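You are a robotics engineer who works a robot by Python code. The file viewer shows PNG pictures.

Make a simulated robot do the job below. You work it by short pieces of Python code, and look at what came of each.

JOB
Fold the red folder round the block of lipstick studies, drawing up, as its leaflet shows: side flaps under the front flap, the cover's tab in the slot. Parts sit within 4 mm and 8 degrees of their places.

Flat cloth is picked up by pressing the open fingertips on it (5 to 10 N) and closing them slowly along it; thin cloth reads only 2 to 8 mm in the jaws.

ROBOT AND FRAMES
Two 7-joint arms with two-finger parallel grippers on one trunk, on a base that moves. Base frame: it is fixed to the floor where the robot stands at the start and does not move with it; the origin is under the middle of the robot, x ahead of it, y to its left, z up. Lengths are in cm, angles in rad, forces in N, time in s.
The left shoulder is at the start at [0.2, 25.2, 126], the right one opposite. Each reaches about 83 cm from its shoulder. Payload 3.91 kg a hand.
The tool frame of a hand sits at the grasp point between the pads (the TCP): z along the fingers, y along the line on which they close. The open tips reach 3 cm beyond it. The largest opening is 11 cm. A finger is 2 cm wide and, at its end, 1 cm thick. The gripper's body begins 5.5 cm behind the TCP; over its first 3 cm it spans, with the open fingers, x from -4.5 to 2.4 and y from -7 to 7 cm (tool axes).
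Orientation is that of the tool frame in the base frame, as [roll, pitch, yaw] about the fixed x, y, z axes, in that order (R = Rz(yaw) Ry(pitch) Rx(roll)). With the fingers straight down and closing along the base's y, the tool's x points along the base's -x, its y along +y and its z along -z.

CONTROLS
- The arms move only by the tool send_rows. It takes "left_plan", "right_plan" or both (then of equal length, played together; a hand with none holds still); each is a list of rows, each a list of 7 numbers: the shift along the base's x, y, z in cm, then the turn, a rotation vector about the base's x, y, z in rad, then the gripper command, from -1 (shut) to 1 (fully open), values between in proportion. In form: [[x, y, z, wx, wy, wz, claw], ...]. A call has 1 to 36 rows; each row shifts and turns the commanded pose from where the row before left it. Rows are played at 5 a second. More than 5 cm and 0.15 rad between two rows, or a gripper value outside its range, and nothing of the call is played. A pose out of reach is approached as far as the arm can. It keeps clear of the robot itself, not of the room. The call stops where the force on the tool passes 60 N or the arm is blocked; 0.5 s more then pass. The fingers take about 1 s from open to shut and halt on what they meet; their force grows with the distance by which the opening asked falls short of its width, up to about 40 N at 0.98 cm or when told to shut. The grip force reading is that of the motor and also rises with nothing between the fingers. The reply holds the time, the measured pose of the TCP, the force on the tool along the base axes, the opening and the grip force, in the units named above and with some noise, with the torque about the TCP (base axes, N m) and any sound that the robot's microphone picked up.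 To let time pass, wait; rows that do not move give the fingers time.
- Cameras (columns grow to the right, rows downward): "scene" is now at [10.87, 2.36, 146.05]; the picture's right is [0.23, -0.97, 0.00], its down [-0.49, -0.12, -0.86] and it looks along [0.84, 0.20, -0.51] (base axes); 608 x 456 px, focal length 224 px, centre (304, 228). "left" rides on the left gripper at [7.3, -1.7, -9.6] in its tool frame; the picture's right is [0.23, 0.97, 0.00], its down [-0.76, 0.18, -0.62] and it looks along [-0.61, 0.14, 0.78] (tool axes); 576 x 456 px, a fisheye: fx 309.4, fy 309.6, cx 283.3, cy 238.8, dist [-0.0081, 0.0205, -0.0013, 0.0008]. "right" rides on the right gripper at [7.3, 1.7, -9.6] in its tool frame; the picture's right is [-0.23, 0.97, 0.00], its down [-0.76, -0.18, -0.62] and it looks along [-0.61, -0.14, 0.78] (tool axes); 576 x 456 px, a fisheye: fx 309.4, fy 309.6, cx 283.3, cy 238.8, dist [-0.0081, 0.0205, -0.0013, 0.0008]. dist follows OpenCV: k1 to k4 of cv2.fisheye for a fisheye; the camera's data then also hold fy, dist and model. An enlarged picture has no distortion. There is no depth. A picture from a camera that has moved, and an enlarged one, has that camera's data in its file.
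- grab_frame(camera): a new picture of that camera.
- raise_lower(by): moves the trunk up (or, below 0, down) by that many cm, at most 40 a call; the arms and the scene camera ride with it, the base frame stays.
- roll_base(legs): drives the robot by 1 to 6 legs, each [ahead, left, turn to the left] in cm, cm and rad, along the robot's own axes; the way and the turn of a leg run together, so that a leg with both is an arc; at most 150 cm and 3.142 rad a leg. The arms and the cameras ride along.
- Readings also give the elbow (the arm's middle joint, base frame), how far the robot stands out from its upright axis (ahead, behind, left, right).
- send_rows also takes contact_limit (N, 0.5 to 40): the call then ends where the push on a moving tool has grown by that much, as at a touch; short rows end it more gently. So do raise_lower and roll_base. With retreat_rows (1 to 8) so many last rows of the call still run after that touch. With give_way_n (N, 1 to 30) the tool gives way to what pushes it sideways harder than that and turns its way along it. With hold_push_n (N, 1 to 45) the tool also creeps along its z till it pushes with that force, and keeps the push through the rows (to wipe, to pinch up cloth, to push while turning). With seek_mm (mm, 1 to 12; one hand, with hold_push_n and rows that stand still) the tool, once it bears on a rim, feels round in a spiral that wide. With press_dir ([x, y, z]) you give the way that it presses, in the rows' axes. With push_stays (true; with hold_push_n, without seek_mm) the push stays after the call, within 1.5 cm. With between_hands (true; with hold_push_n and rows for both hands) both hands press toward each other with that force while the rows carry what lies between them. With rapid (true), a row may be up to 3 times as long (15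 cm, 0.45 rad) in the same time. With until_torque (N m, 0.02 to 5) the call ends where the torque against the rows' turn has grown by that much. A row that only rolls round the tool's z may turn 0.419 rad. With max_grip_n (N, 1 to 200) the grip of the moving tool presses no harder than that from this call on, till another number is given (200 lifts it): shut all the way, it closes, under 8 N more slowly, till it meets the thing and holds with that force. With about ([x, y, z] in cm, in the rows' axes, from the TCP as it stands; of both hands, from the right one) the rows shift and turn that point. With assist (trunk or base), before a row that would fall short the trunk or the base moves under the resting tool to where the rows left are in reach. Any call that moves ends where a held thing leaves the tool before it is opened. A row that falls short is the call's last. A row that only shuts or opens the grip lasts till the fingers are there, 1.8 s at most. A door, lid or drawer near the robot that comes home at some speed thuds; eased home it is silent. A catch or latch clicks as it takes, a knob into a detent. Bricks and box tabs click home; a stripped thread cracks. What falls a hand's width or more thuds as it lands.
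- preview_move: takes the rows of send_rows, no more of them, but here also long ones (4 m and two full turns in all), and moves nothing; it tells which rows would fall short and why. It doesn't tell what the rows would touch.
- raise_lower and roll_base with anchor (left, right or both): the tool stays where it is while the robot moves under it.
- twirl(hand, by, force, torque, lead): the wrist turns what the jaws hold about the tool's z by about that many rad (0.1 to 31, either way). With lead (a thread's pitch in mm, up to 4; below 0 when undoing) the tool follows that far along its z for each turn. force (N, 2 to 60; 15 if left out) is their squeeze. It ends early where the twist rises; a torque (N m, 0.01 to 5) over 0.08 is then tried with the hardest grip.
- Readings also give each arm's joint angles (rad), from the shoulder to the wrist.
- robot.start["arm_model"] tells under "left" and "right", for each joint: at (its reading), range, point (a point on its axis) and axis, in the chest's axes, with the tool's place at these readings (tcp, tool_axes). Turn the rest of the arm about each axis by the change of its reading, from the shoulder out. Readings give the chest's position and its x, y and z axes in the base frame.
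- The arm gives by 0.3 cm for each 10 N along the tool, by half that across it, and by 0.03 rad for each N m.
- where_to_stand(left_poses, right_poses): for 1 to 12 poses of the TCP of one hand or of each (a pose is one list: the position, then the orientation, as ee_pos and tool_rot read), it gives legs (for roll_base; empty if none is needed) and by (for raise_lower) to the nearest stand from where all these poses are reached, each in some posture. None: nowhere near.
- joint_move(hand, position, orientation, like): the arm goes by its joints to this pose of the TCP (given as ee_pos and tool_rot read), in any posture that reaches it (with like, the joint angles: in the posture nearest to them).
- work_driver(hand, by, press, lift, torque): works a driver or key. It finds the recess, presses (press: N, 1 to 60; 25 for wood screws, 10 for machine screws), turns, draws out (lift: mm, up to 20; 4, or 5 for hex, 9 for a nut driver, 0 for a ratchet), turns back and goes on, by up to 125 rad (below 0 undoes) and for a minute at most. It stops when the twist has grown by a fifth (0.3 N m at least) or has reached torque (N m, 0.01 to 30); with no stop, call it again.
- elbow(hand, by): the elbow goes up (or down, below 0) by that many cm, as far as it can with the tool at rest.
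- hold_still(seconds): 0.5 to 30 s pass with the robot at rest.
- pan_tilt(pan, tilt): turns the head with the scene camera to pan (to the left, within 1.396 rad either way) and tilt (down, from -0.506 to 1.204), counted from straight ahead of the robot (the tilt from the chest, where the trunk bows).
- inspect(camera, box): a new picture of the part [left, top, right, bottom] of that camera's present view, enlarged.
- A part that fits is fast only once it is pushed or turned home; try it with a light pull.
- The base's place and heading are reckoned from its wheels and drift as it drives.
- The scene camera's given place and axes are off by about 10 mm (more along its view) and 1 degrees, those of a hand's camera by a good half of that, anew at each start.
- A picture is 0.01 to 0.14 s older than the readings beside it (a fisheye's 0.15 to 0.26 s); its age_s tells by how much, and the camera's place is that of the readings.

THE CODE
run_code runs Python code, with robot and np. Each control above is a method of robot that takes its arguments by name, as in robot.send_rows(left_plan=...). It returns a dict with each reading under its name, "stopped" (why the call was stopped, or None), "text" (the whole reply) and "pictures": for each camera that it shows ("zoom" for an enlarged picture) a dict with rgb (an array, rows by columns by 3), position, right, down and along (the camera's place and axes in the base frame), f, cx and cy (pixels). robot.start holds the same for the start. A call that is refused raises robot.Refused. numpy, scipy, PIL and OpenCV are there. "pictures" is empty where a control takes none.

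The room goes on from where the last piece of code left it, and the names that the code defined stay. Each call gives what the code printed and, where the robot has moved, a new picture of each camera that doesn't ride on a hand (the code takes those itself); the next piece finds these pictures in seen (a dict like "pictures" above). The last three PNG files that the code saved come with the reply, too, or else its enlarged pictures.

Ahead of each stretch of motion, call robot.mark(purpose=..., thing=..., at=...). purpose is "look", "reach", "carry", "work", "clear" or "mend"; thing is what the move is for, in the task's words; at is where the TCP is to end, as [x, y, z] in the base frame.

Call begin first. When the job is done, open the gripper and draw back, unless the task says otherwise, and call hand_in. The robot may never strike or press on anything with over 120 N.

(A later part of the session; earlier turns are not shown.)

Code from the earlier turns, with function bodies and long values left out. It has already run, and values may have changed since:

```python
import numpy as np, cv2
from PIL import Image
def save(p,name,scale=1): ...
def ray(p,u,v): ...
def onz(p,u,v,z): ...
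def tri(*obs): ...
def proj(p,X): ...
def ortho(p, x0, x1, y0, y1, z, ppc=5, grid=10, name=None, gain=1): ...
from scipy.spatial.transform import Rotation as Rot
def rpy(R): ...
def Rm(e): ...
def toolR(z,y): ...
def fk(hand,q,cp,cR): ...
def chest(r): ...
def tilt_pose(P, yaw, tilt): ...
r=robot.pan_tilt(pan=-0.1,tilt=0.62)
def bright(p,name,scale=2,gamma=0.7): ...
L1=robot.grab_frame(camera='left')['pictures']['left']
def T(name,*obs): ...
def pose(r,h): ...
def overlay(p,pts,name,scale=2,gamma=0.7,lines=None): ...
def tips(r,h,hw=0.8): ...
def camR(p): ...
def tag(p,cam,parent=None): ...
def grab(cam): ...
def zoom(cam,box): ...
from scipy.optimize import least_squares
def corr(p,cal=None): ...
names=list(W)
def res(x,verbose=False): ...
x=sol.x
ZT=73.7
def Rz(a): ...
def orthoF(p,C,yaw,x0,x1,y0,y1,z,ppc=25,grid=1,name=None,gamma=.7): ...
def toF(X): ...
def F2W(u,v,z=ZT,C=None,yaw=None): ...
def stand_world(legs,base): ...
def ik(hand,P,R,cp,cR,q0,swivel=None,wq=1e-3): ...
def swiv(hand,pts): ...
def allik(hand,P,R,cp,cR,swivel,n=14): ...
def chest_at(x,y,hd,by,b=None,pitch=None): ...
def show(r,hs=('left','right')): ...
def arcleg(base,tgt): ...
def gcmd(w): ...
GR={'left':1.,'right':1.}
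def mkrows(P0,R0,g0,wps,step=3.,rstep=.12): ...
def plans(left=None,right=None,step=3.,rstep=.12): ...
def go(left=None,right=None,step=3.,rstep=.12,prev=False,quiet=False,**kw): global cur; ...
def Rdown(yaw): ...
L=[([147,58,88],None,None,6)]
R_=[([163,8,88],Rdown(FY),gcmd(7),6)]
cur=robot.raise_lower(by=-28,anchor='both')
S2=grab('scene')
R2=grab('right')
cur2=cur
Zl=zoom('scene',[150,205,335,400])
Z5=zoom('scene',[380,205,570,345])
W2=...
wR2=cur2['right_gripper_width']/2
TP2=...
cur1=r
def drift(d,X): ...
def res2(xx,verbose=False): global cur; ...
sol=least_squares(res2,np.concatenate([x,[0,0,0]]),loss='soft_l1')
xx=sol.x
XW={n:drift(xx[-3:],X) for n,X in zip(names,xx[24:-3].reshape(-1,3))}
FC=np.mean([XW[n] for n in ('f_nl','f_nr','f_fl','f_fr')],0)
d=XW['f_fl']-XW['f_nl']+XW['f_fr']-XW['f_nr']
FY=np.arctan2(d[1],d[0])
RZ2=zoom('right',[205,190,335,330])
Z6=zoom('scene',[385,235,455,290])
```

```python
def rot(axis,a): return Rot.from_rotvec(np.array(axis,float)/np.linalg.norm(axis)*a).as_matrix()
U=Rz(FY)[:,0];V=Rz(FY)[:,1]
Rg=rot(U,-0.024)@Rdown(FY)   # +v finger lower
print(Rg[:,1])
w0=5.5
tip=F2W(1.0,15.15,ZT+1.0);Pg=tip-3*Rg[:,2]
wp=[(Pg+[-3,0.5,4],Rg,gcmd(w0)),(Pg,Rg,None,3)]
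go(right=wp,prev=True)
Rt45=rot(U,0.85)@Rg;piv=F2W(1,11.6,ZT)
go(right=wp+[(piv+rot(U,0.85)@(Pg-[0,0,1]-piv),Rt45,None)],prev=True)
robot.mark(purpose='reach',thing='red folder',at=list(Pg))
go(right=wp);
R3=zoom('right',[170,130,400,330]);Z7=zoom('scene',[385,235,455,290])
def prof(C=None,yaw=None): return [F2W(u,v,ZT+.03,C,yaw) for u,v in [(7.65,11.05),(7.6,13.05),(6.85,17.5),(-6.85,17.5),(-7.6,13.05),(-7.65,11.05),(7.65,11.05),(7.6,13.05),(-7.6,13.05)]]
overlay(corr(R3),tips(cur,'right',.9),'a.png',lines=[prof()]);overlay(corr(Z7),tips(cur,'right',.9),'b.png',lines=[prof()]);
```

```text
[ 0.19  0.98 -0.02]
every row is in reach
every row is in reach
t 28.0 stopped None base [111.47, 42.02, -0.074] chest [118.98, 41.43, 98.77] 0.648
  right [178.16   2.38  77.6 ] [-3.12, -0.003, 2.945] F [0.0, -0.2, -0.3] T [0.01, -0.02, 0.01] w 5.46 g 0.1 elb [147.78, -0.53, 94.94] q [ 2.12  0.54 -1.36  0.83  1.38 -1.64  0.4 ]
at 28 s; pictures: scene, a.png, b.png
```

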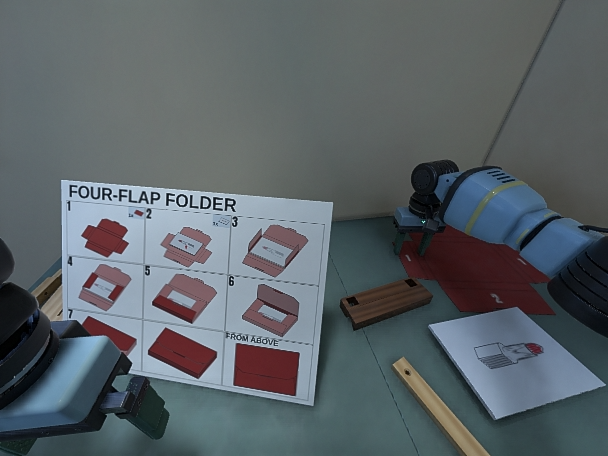

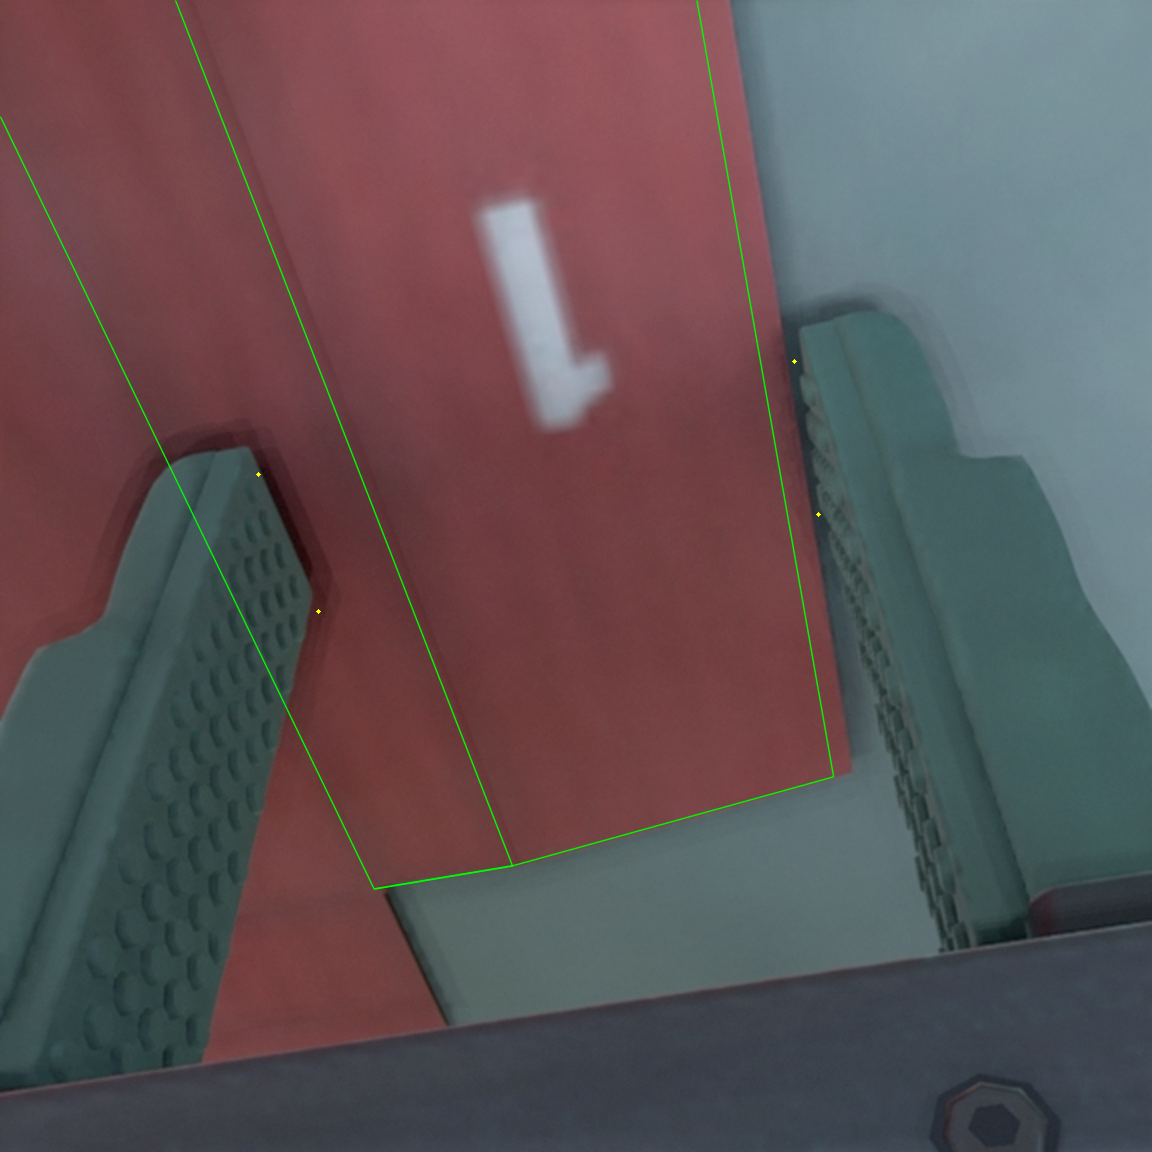

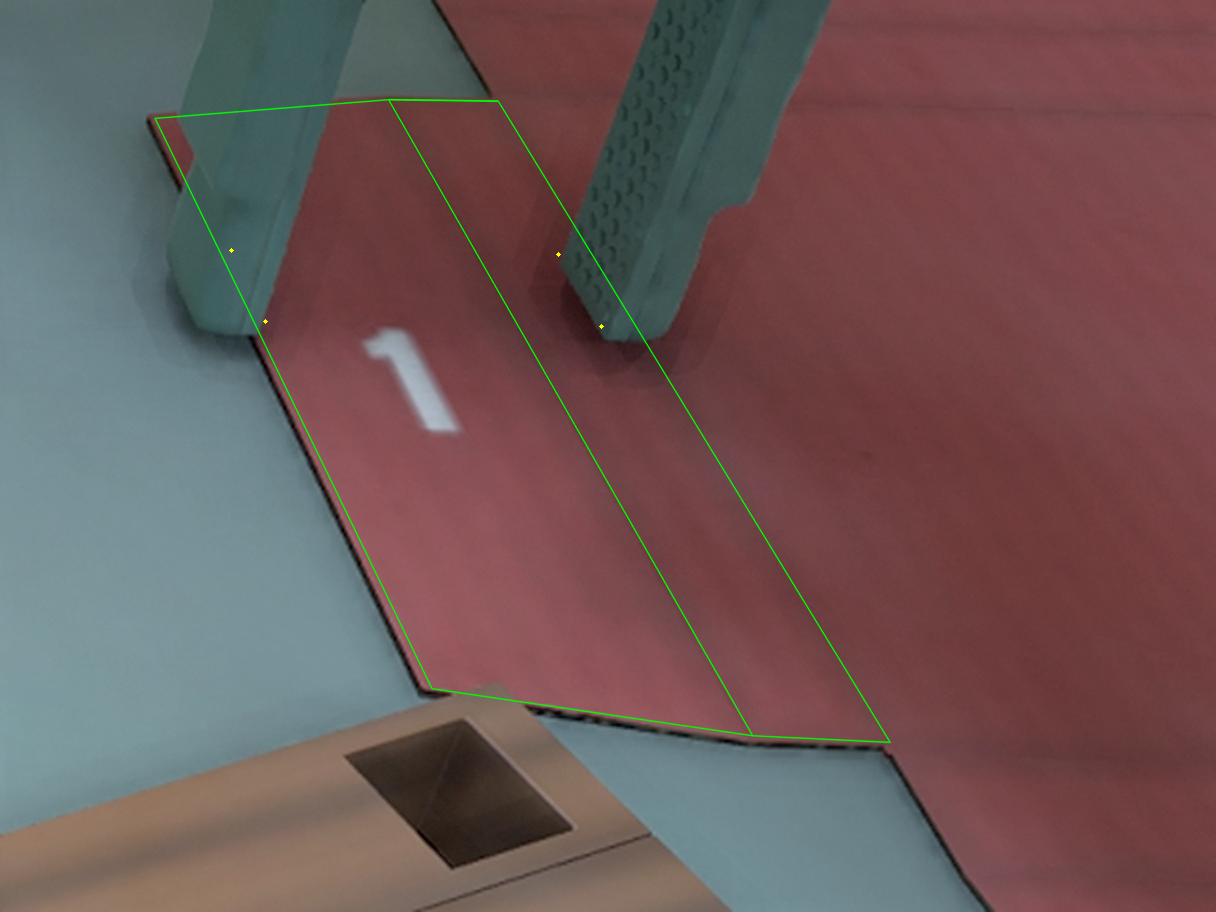

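```python
g=robot.grab_frame(camera='right');print(g.keys(),g['text'])
def handpose_from_cam(p,h):
    p0,c0=(R2,cur2) if h=='right' else (L1,cur1)
    P0,R0_=pose(c0,h);Rrel=R0_.T@camR(p0);trel=R0_.T@(p0['position']-P0)
    R=camR(p)@Rrel.T;return np.array(p['position'])-R@trel,R
P,R=handpose_from_cam(g['pictures']['right'],'right');print(P,rpy(R).round(4).tolist(),cur['right_ee_pos'],cur['right_tool_rot'],Pg)
for uv in [(729,0),(851,771),(386,892)]:
    print(toF(onz(corr(R3),uv[0]/2,uv[1]/2,ZT+.03)))
for uv in [(148,118),(424,688),(884,751)]:
    print(toF(onz(corr(Z7),uv[0]/2,uv[1]/2,ZT+.03)))
print([toF(X) for X in tips(cur,'right')])
```

```text
dict_keys(['stopped', 'text', 'taken', 'pictures']) taken
[177.9    2.44  77.57] [-3.1181, -0.0027, 2.9434] [178.16, 2.38, 77.6] [-3.12, -0.003, 2.945] [177.83   2.52  77.7 ]
[-2.7  17.78  0.02]
[ 6.8  17.73  0.02]
[ 7.75 11.2   0.02]
[ 6.84 17.63  0.02]
[-6.85 17.62  0.02]
[-7.83 11.22  0.02]
[array([ 0.54, 12.35,  0.95]), array([ 2.14, 12.35,  0.95]), array([ 0.55, 17.81,  0.84]), array([ 2.15, 17.81,  0.83])]
at 28 s; pictures: none, as the robot has not moved
```

```python
def now(h): return handpose_from_cam(robot.grab_frame(camera=h)['pictures'][h],h)
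def plans(left=None,right=None,step=3.,rstep=.12):
    pl={}
    for h,w in (('left',left),('right',right)):
        if w is not None: pl[h+'_plan']=mkrows(*now(h),GR[h],w,step,rstep)
    n=max(len(v) for v in pl.values())
    for v in pl.values():
        while len(v)<n: v.append([0,0,0,0,0,0,v[-1][6]])
    return pl
P,R=now('right')
P1=P+0.27*V+[0,0,-0.45]
robot.mark(purpose='reach',thing='red folder',at=list(P1+[0,0,-.6]))
go(right=[(P1,None,None,2),(P1+[0,0,-1.0],None,None,10)],contact_limit=5);print(cur['text'][:300])
print(now('right')[0])
cur=robot.hold_still(seconds=0.5);show(cur,['right'])
def look(h='right',box=[170,130,400,330],sbox=None,pts=True):
    global HP,SP
    HP=zoom(h,box);bright(HP,'a.png',1.6)
    if sbox: SP=zoom('scene',sbox);bright(SP,'b.png',1.6)
look(sbox=[385,225,455,280])
```

```text
t 30.1 stopped stopped in row 8 (right hand): the force on the tool changed by as much as was asked; the commanded pose now lies on the row's line, as far along as the tool got base [111.47, 42.02, -0.074] chest [118.97, 41.43, 98.76] 0.648
  right [178.04   2.76  77.1 ] [-3.12, -0.003, 2.945] F [0.2, 0.7, -0.1] T [0.0, 0.01, 0.03] w 5.46 g 0.1 elb [147.29, -0.66, 94.94] q [ 2.11  0.54 -1.36  0.85  1.38 -1.64  0.41]
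t: 30.1
left_ee_pos: [147.07, 57.89, 88.01]
left_tool_rot: [-3.141, 0.0, 3.07]
left_contact_force: [-0.6, 0.7, 0.8]
left_wrist_torque: [0.03, -0.03, 0.04]
left_gripper_width: 11.01
left_grasp_force: 0.1
left_joint angles: [2.126, 0.805, -1.08, 2.438, -1.281, 1.89, -1.475]
left_elbow: [149.09, 86.86,
[177.88   2.87  77.21]
t 30.6 stopped None base [111.47, 42.02, -0.074] chest [118.97, 41.43, 98.77] 0.648
  right [178.04   2.76  77.1 ] [-3.12, -0.003, 2.945] F [0.0, 0.1, 0.5] T [-0.01, -0.09, -0.02] w 5.46 g 0.1 elb [147.29, -0.66, 94.94] q [ 2.11  0.54 -1.36  0.85  1.38 -1.64  0.41]
at 31 s; pictures: scene, a.png, b.png
```

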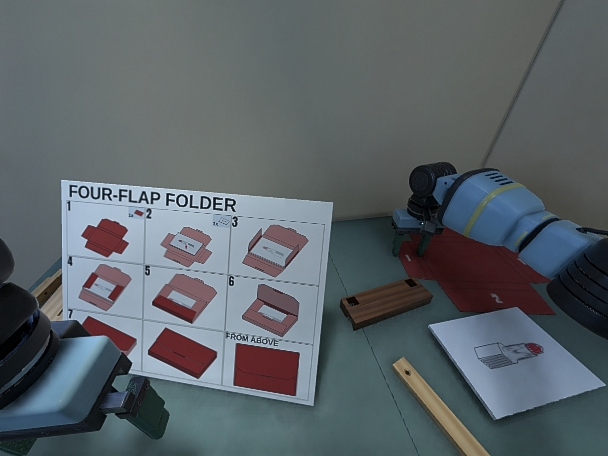

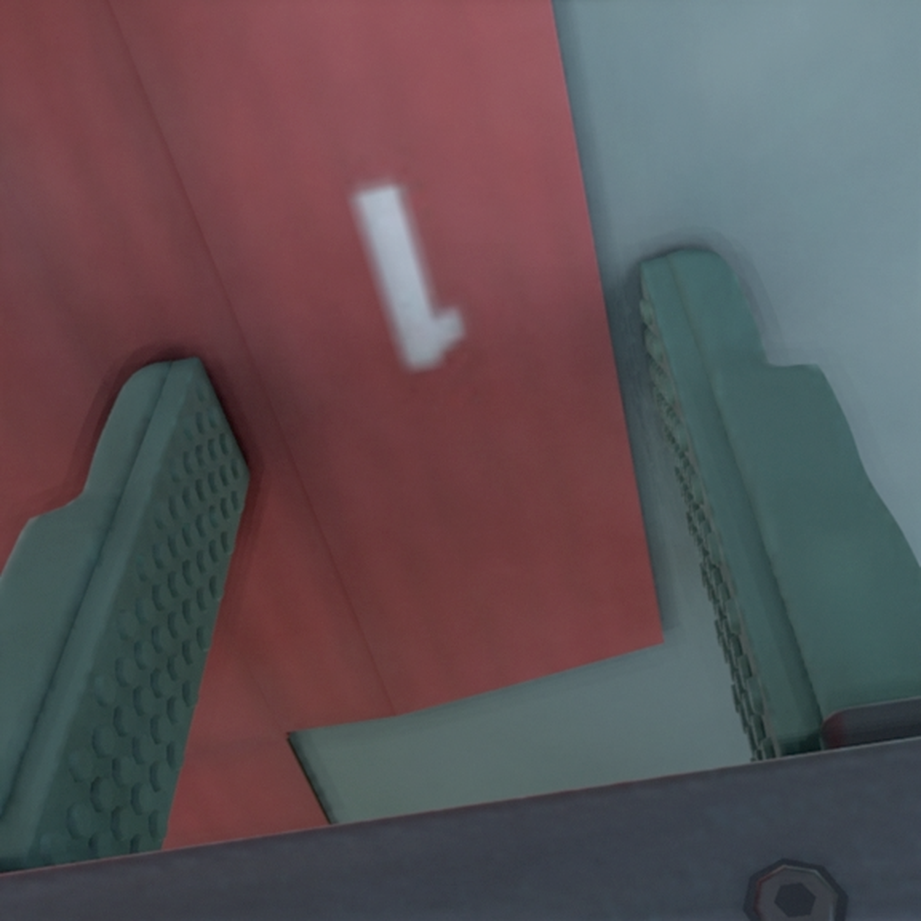

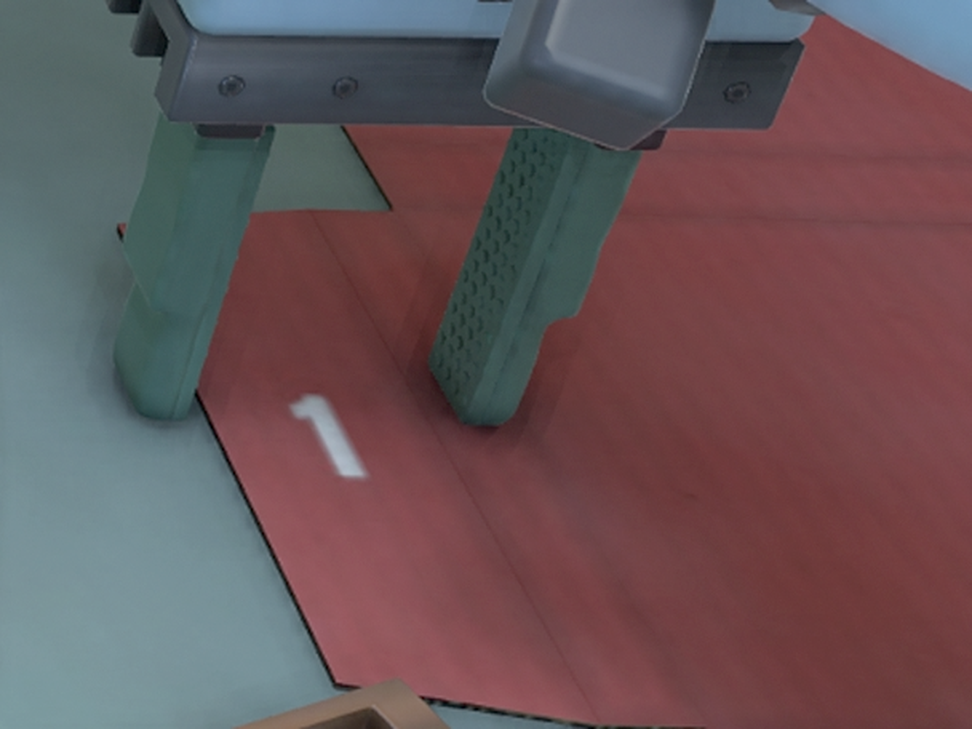

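```python
def TT(name,*obs,s=1.6):
    X,e=tri(*[(corr(p),u/s,v/s) for p,u,v in obs]);print(name,X,toF(X),e);return X
TT('far tip near corner',(HP,200,358),(SP,466,422))
TT('far tip far corner',(HP,250,470),(SP,430,366))
TT('near tip corner',(HP,642,265),(SP,187,416))
TT('1 foot L',(HP,400,185),(SP,340,478))
TT('1 foot R',(HP,354,193),(SP,367,476))
TT('notch',(HP,291,733),(SP,390,210))
TT('corner',(HP,663,641),(SP,119,224))
P,R=now('right');print([P+R@np.array([.9,y,3]) for y in (-2.73,2.73)])
```

```text
far tip near corner [176.42   0.25  74.21] [ 0.06 12.72  0.51] [0.05, 0.05]
far tip far corner [178.26  -0.15  74.1 ] [ 1.94 12.68  0.39] [0.04, 0.04]
near tip corner [177.54   5.75  74.12] [ 0.09 18.34  0.41] [0.01, 0.01]
1 foot L [175.5    3.52  73.98] [-1.47 15.75  0.27] [0.03, 0.03]
1 foot R [175.35   3.04  74.1 ] [-1.53 15.25  0.39] [0.01, 0.01]
notch [183.22  -2.31  74.15] [ 7.22 11.52  0.44] [0.01, 0.01]
corner [183.7    3.99  74.08] [ 6.48 17.8   0.37] [0.02, 0.02]
[array([176.44,   0.29,  74.28]), array([177.51,   5.64,  74.15])]
at 31 s; pictures: none, as the robot has not moved
```

```python
robot.mark(purpose='work',thing='red folder, left side flap',at=[178,2.7,77])
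g=GR['right']
cur=robot.send_rows(right_plan=[[0,0,0,0,0,0,g]]*5,hold_push_n=8);show(cur,['right']);print(now('right')[0])
print(cur['text'][-400:])
```

```text
t 31.8 stopped None base [111.47, 42.02, -0.074] chest [118.92, 41.6, 98.65] 0.647
  right [178.03   2.78  77.07] [-3.115, 0.002, 2.943] F [-1.0, -0.5, 7.7] T [-0.17, 0.04, -0.02] w 5.49 g 0.0 elb [147.29, -0.66, 94.94] q [ 2.11  0.54 -1.36  0.84  1.37 -1.64  0.41]
[177.77   2.87  77.17]
7, 0.414]
right_elbow: [147.29, -0.66, 94.94]
right joints allow a turn about the tool's z of: [2.618, -3.316]
trunk travel left (down, up): [-23.3, 28.1]
robot x, y, heading: [111.47, 42.02, -0.074]
stands out: [74.1, 32.3, 54.9, 46.5]
chest position: [118.92, 41.6, 98.65]
chest axes: [[0.7958, -0.0583, -0.6027], [0.0728, 0.9973, -0.0003], [0.6011, -0.0436, 0.798]]
head pan, tilt: [-0.099, 0.621]
at 32 s; pictures: scene
```

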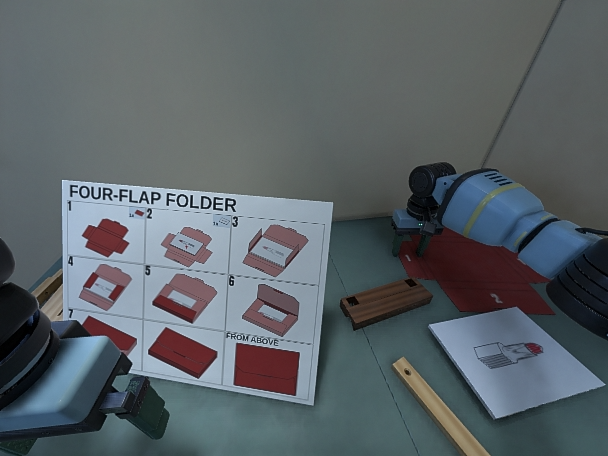

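```python
g=gcmd(4.0)
cur=robot.send_rows(right_plan=[[0,0,0,0,0,0,g]]*3,max_grip_n=6);GR['right']=g;show(cur,['right']);print(now('right')[0])
look(sbox=[385,225,455,280])
```

```text
t 37.4 stopped None base [111.47, 42.02, -0.074] chest [118.92, 41.59, 98.65] 0.647
  right [178.04   2.75  77.07] [-3.113, -0.004, 2.941] F [-1.1, -1.6, 8.5] T [-0.23, 0.06, -0.01] w 4.91 g 4.4 elb [147.81, -0.7, 94.72] q [ 2.11  0.54 -1.36  0.84  1.37 -1.64  0.41]
[177.91   2.91  77.1 ]
at 39 s; pictures: scene, a.png, b.png
```

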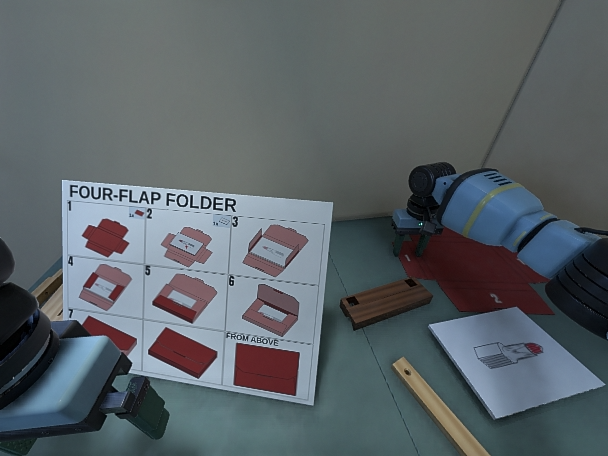

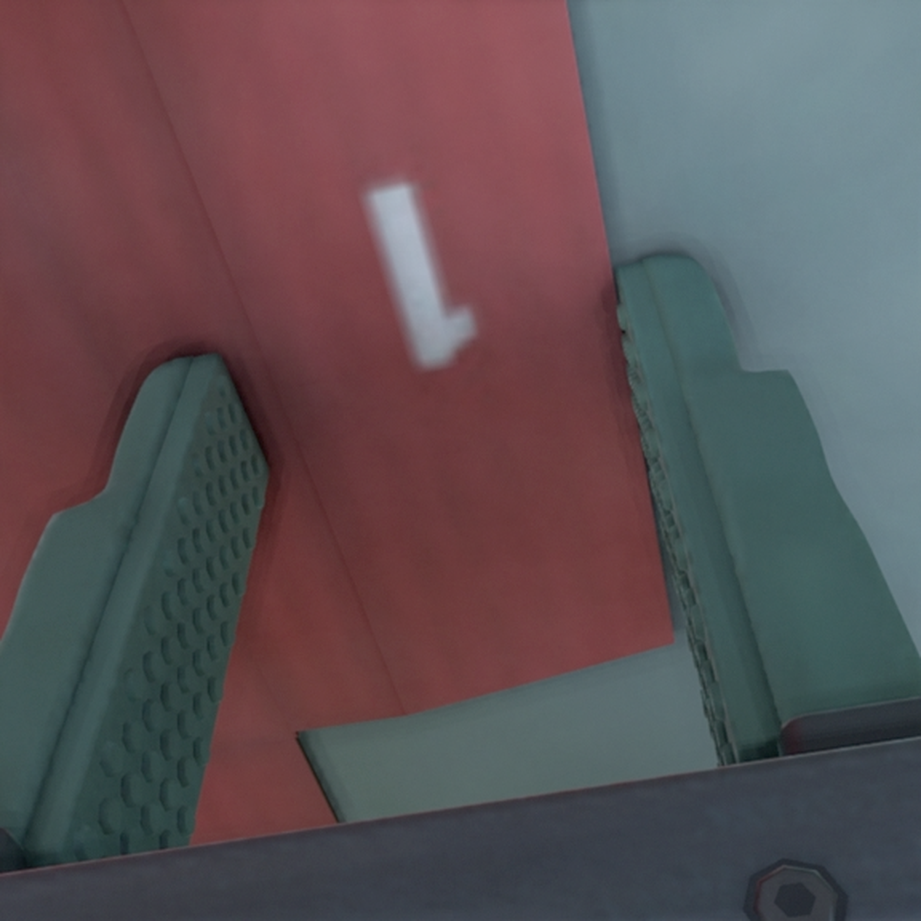

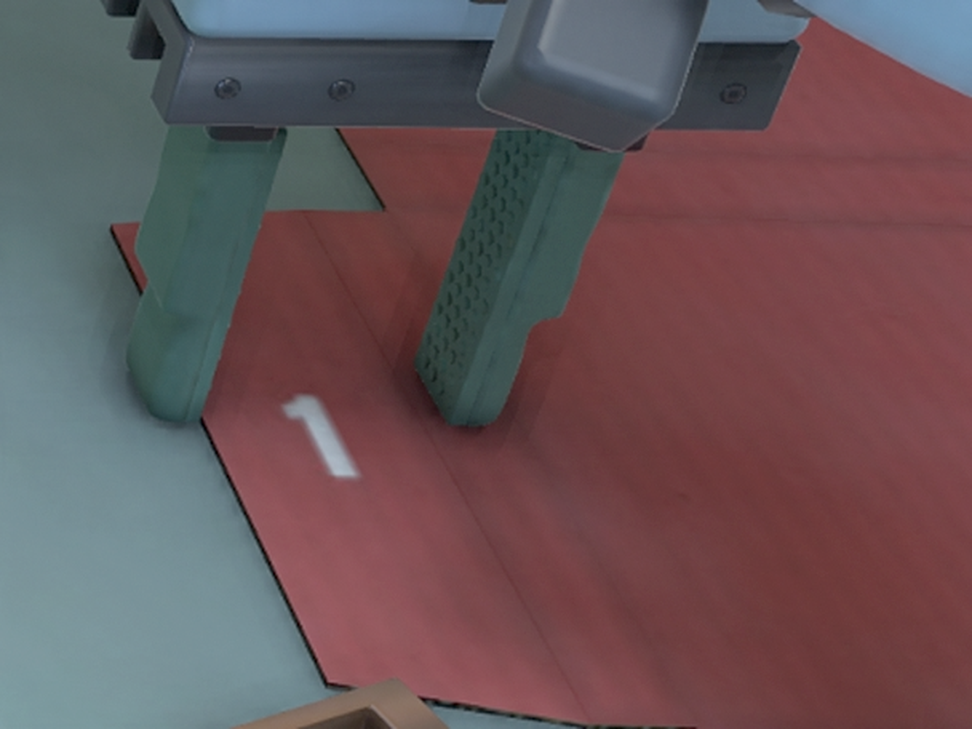

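```python
P,R=now('right');w=cur['right_gripper_width']
ab=R@np.array([0,-(w/2+.65),3.0]);g=GR['right']
rows=[[0,0,0]+list(U*0.06)+[g] for i in range(5)]
cur=robot.send_rows(right_plan=rows,about=list(ab));show(cur,['right']);print(now('right')[0])
look(sbox=[385,225,455,280])
```

```text
t 42.3 stopped None base [111.47, 42.02, -0.074] chest [118.93, 41.59, 98.65] 0.647
  right [177.82   1.62  77.82] [2.868, -0.007, 2.946] F [-0.7, -1.2, 5.7] T [-0.2, 0.05, -0.01] w 3.91 g 0.2 elb [146.24, -2.38, 93.96] q [ 2.06  0.61 -1.2   0.78  1.54 -1.6   0.28]
[177.76   1.81  77.97]
at 42 s; pictures: scene, a.png, b.png
```

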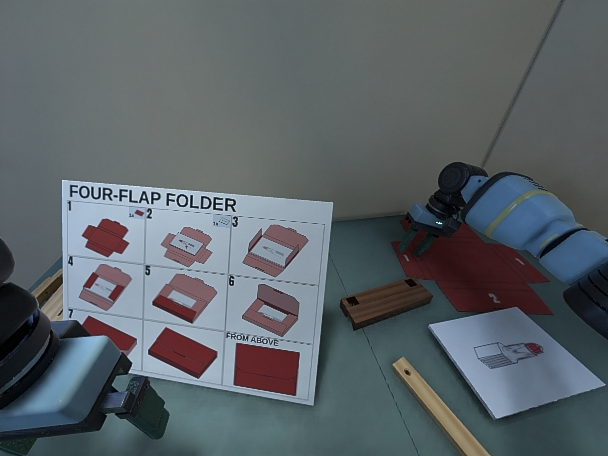

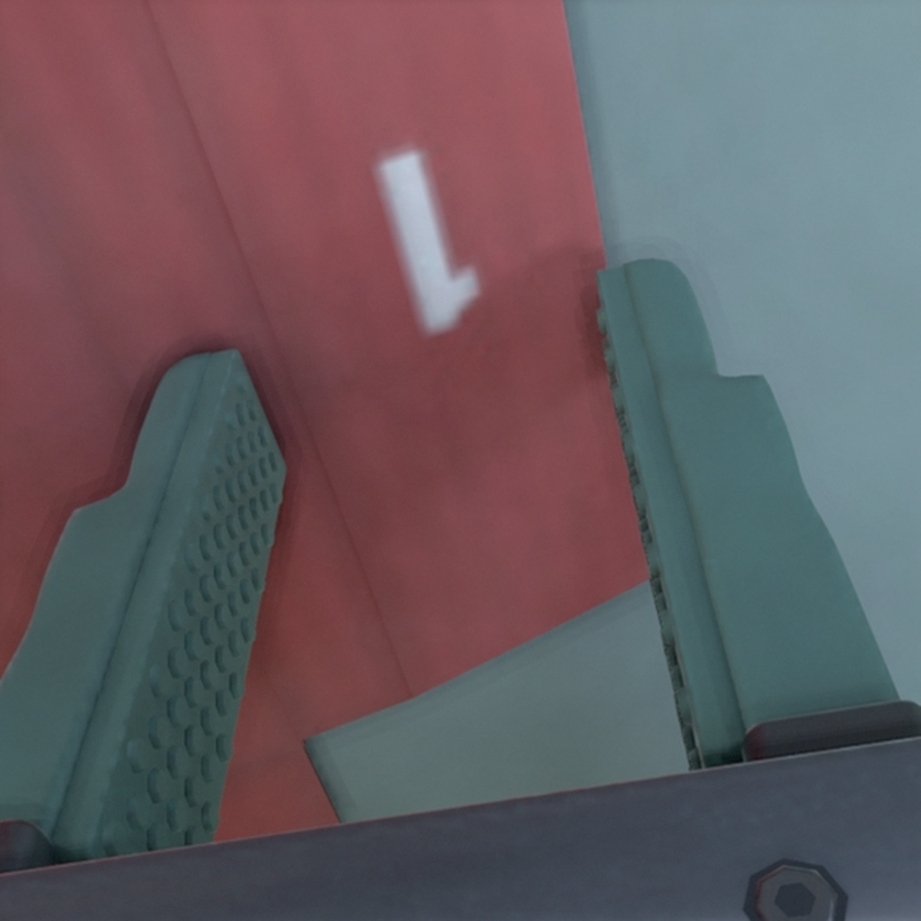

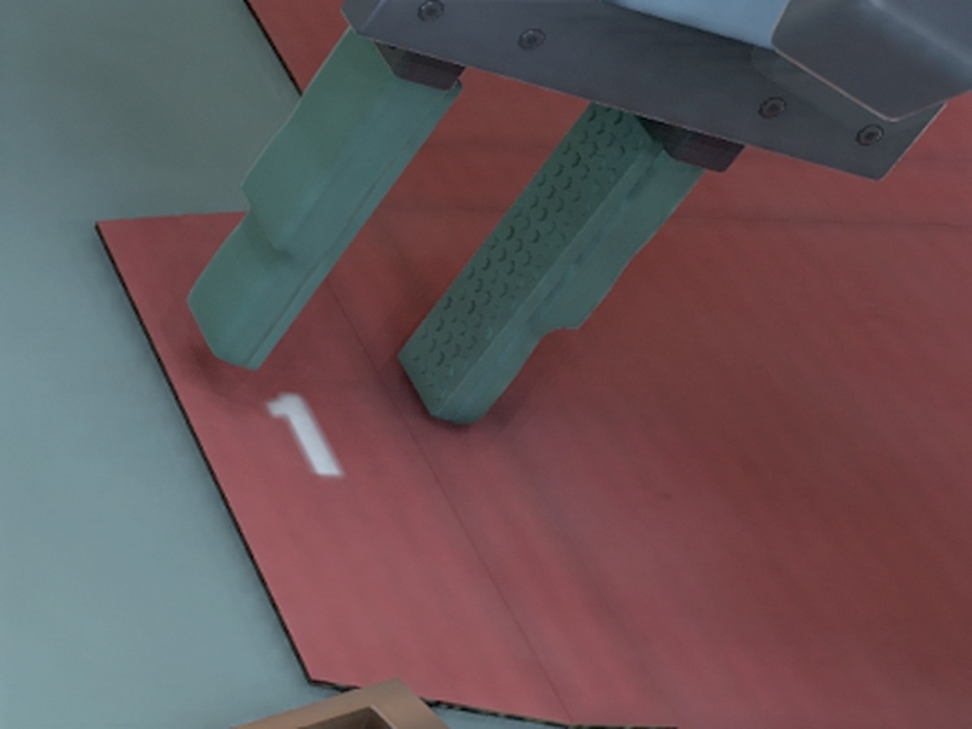

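```python
ZC=74.08
for uv in [(565,0),(605,265),(306,742),(412,695),(147,0)]:
    print(toF(onz(corr(HP),uv[0]/1.6,uv[1]/1.6,ZC)))
ve=toF(onz(corr(HP),605/1.6,265/1.6,ZC))[1]
Rg=rot(U,-0.024)@Rdown(FY)
w0=5.9;tipc=F2W(1.0,ve+0.3-w0/2,ZC+0.25);Pg=tipc-3*Rg[:,2]
P,R=now('right')
robot.mark(purpose='mend',thing='red folder, left side flap',at=list(Pg))
go(right=[(P+[0,0,.5],None,gcmd(5),1),(Pg+[0,0,.5],Rg,gcmd(w0),3),(Pg,None,None,2)],max_grip_n=200)
print(now('right')[0],Pg)
look(sbox=[385,225,455,280])
```

```text
[-2.51 18.25  0.37]
[ 0.94 18.18  0.37]
[ 7.4  11.77  0.37]
[ 7.26 13.67  0.37]
[-3.88 13.7   0.37]
t 43.8 stopped None base [111.47, 42.02, -0.074] chest [118.97, 41.59, 98.65] 0.647
  right [178.     2.89  77.11] [-3.116, 0.006, 2.949] F [1.3, 0.4, 5.0] T [-0.15, 0.01, 0.08] w 5.88 g 0.1 elb [147.22, -0.83, 94.39] q [ 2.09  0.55 -1.32  0.87  1.35 -1.65  0.42]
[177.78   3.01  77.23] [177.9    2.89  77.33]
at 44 s; pictures: scene, a.png, b.png
```

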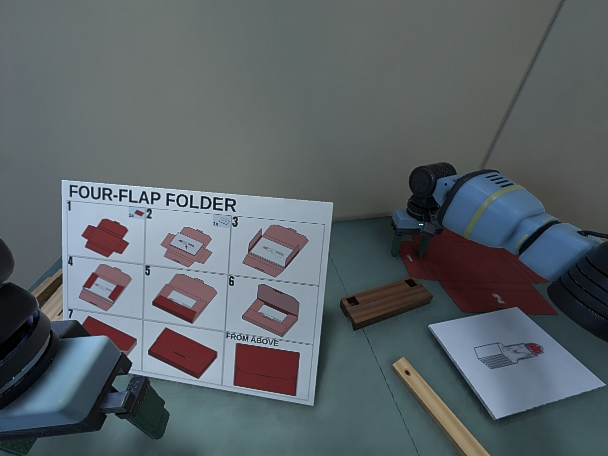

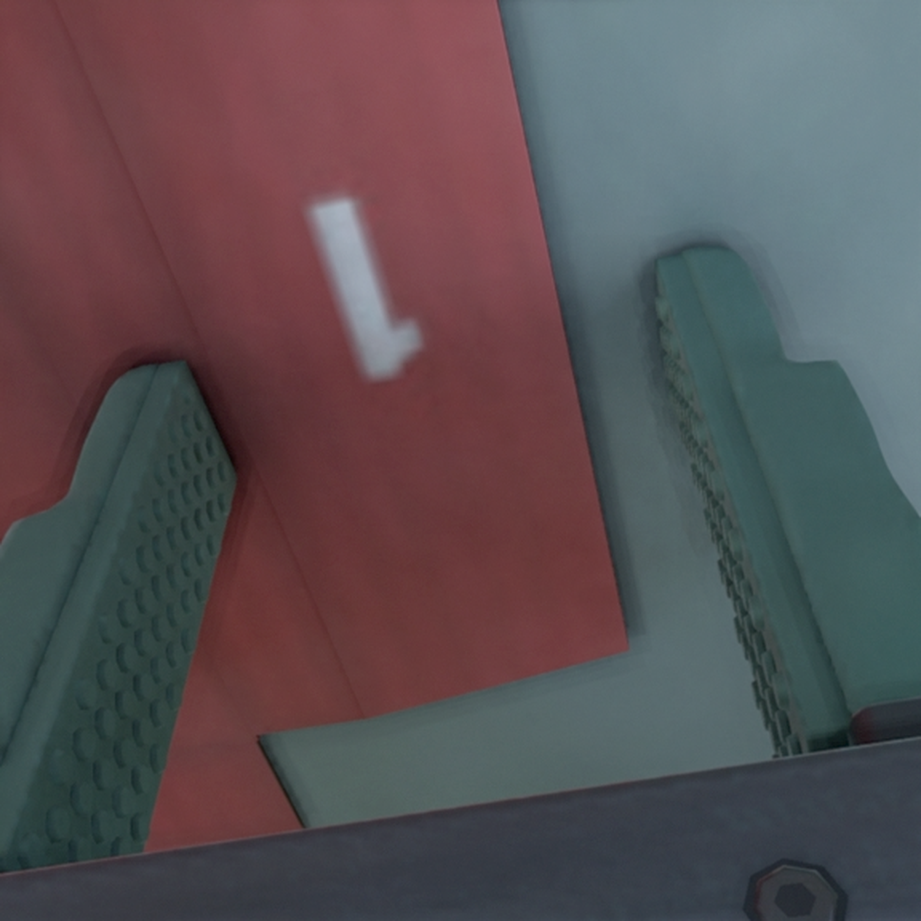

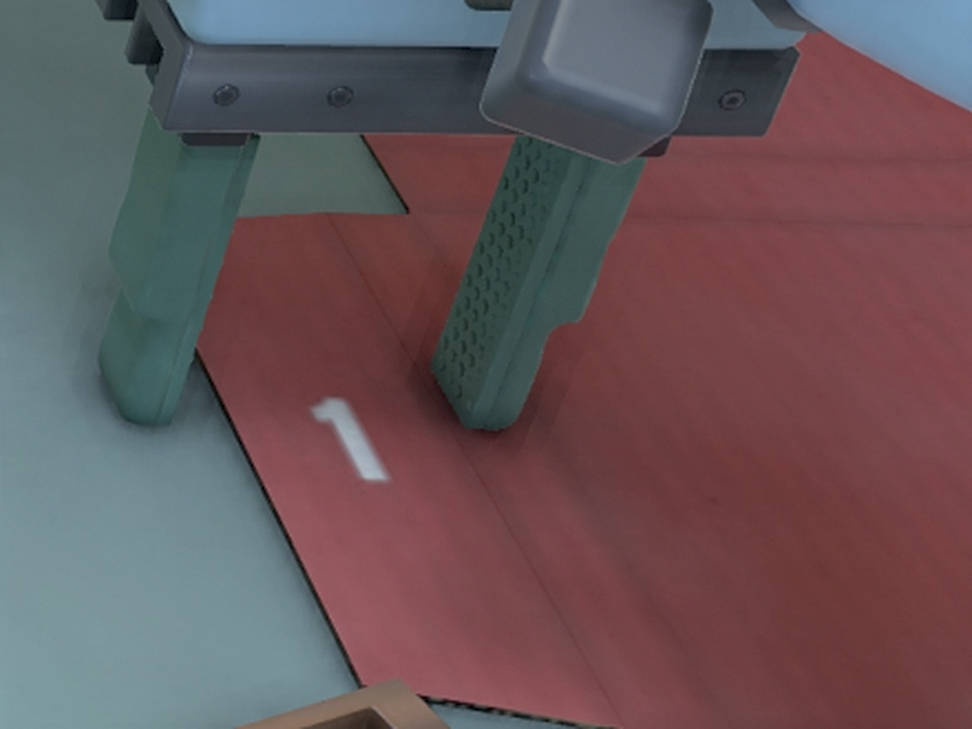

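```python
g=GR['right']
rows=[[0,0,.45,0,0,0,g],[0,0,0,0,0,0,g],list(-0.85*V)+[0,0,0,g],[0,0,0,0,0,0,g],[0,0,-.25,0,0,0,g],[0,0,-.2,0,0,0,g]]
cur=robot.send_rows(right_plan=rows);show(cur,['right'])
cur=robot.send_rows(right_plan=[[0,0,0,0,0,0,g]]*5,hold_push_n=11);show(cur,['right'])
look(sbox=[385,225,455,280])
```

```text
t 45.2 stopped None base [111.47, 42.02, -0.074] chest [118.96, 41.59, 98.65] 0.647
  right [177.83   2.04  77.15] [-3.119, 0.002, 2.948] F [1.2, 1.0, 3.8] T [-0.11, 0.02, 0.01] w 5.88 g 0.0 elb [147.03, -0.76, 94.59] q [ 2.09  0.56 -1.32  0.85  1.35 -1.65  0.4 ]
t 46.4 stopped None base [111.47, 42.02, -0.074] chest [118.91, 41.61, 98.65] 0.647
  right [177.83   2.05  77.13] [-3.117, 0.003, 2.948] F [-0.9, -0.6, 11.4] T [-0.14, 0.07, 0.0] w 5.86 g 0.3 elb [147.44, -1.0, 94.52] q [ 2.09  0.56 -1.32  0.85  1.34 -1.65  0.4 ]
at 46 s; pictures: scene, a.png, b.png
```

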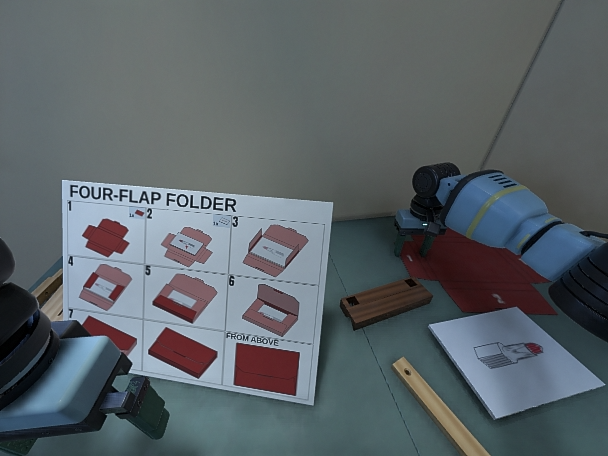

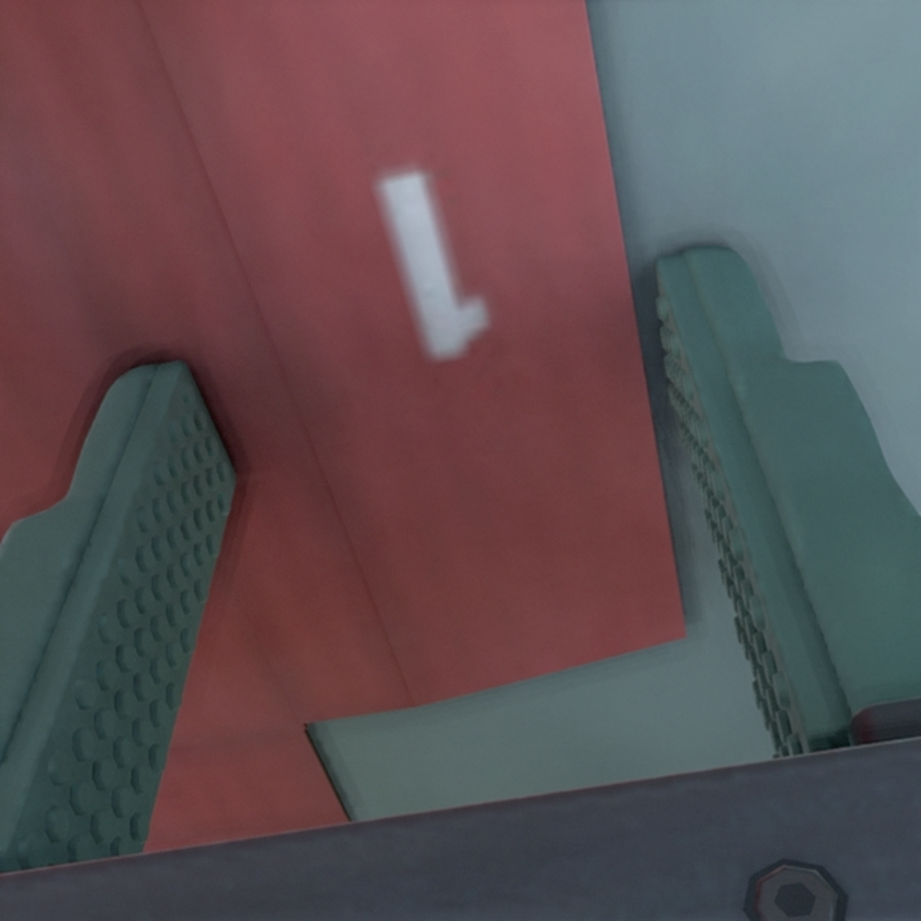

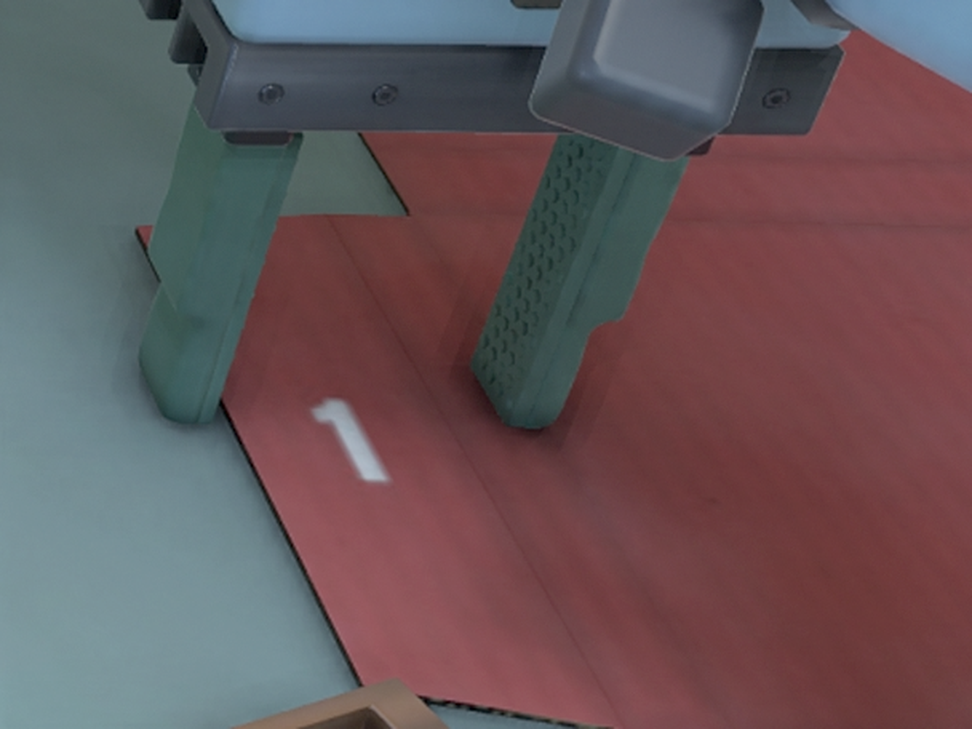

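```python
robot.mark(purpose='work',thing='red folder, left side flap',at=[177.8,1.8,77.4])
g=gcmd(4.7);GR['right']=g
cur=robot.send_rows(right_plan=[[0,0,0,0,0,0,g]]*2,max_grip_n=9);show(cur,['right'])
H0=zoom('right',[260,160,390,330]);S_0=zoom('scene',[385,235,435,280])
P,R=now('right');w=cur['right_gripper_width']
ab=R@np.array([0,-(w/2+.5),3.0])
rows=[list(-0.02*V)+list(U*0.018)+[g] for i in range(4)]
if cur['right_grasp_force']>4:
    cur=robot.send_rows(right_plan=rows,about=list(ab));show(cur,['right'])
H1=zoom('right',[260,160,390,330]);S_1=zoom('scene',[385,235,435,280])
def side(ps,name,scale=1.4,gamma=.7):
    a=np.concatenate([(255*(p['rgb']/255.)**gamma).astype(np.uint8) for p in ps],1)
    Image.fromarray(cv2.resize(a,None,fx=scale,fy=scale,interpolation=cv2.INTER_CUBIC)).save(name)
side([H0,H1],'a.png');side([S_0,S_1],'b.png',1.2)
```

```text
t 51.8 stopped None base [111.47, 42.02, -0.074] chest [118.9, 41.63, 98.65] 0.647
  right [177.89   2.18  77.11] [-3.115, 0.002, 2.949] F [-0.1, 1.7, 11.5] T [-0.23, 0.09, -0.01] w 5.13 g 7.8 elb [147.56, -0.8, 94.5] q [ 2.09  0.55 -1.32  0.84  1.34 -1.65  0.39]
t 52.9 stopped None base [111.47, 42.02, -0.074] chest [118.91, 41.64, 98.65] 0.647
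  right [177.91   1.96  77.31] [3.097, -0.001, 2.952] F [-0.7, 4.1, 11.7] T [-0.23, 0.09, -0.11] w 5.07 g 6.5 elb [147.16, -1.31, 94.2] q [ 2.08  0.57 -1.28  0.84  1.38 -1.64  0.36]
at 53 s; pictures: scene, a.png, b.png
```

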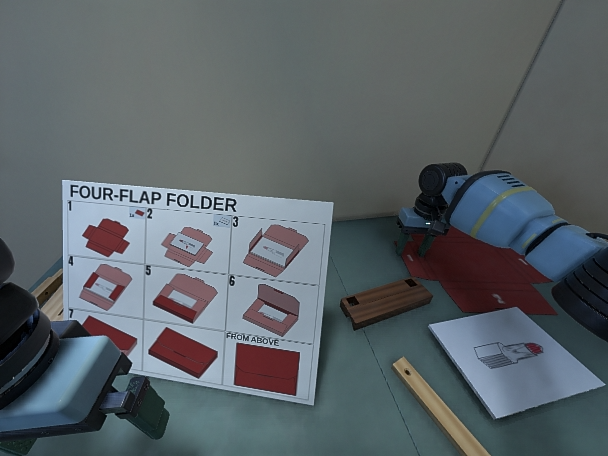

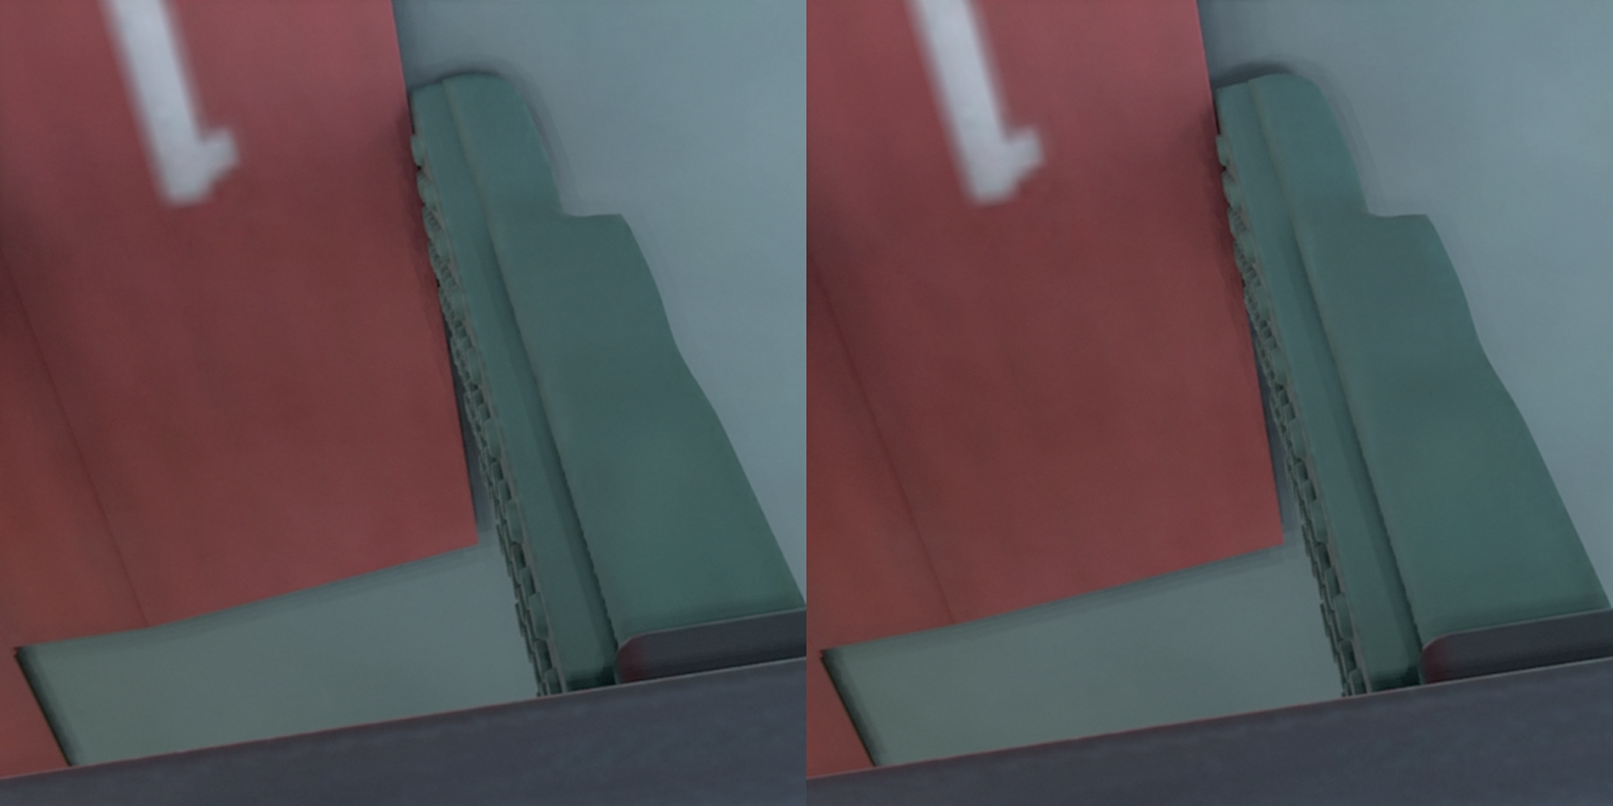

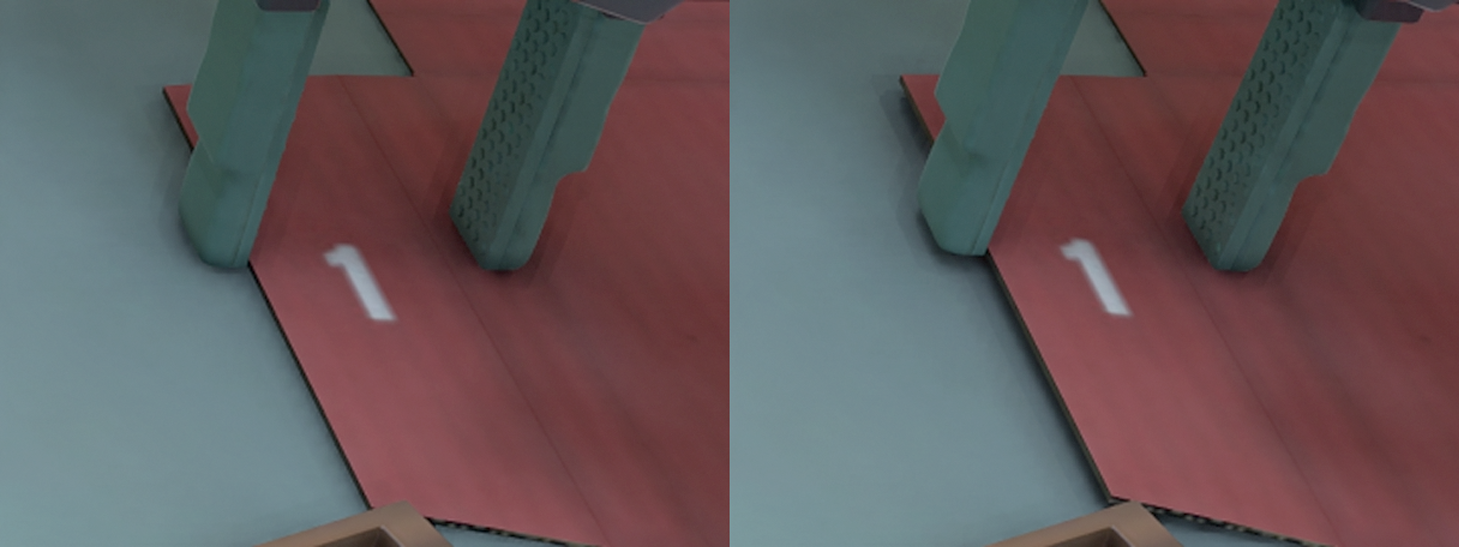

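```python
def tiltstep(dth,n,g,dv=0.,dz=0.,off=.55,h='right',ax=None,vv=None,**kw):
    global cur
    ax=U if ax is None else ax;vv=V if vv is None else vv
    P,R=now(h);w=cur[h+'_gripper_width'];s=-np.sign(R[:,1]@vv)
    ab=R@np.array([0,s*(w/2+off),3.0])
    rows=[list((dv*vv+[0,0,dz])/n)+list(ax*dth/n)+[g] for i in range(n)]
    cur=robot.send_rows(**{h+'_plan':rows},about=list(ab),**kw);GR[h]=g;show(cur,[h])
tiltstep(0.28,10,gcmd(4.2),dv=-0.05,dz=-0.02)
H1=zoom('right',[200,150,390,330]);S_1=zoom('scene',[385,230,445,280])
side([H1],'a.png');side([S_1],'b.png',1.4)
```

```text
t 55.1 stopped None base [111.47, 42.02, -0.074] chest [118.9, 41.64, 98.65] 0.647
  right [177.65   0.94  78.1 ] [2.817, 0.006, 2.947] F [-0.2, 2.5, 12.1] T [-0.16, 0.13, -0.04] w 4.92 g 6.3 elb [145.77, -2.91, 93.06] q [ 2.03  0.62 -1.13  0.78  1.54 -1.61  0.24]
at 55 s; pictures: scene, a.png, b.png
```

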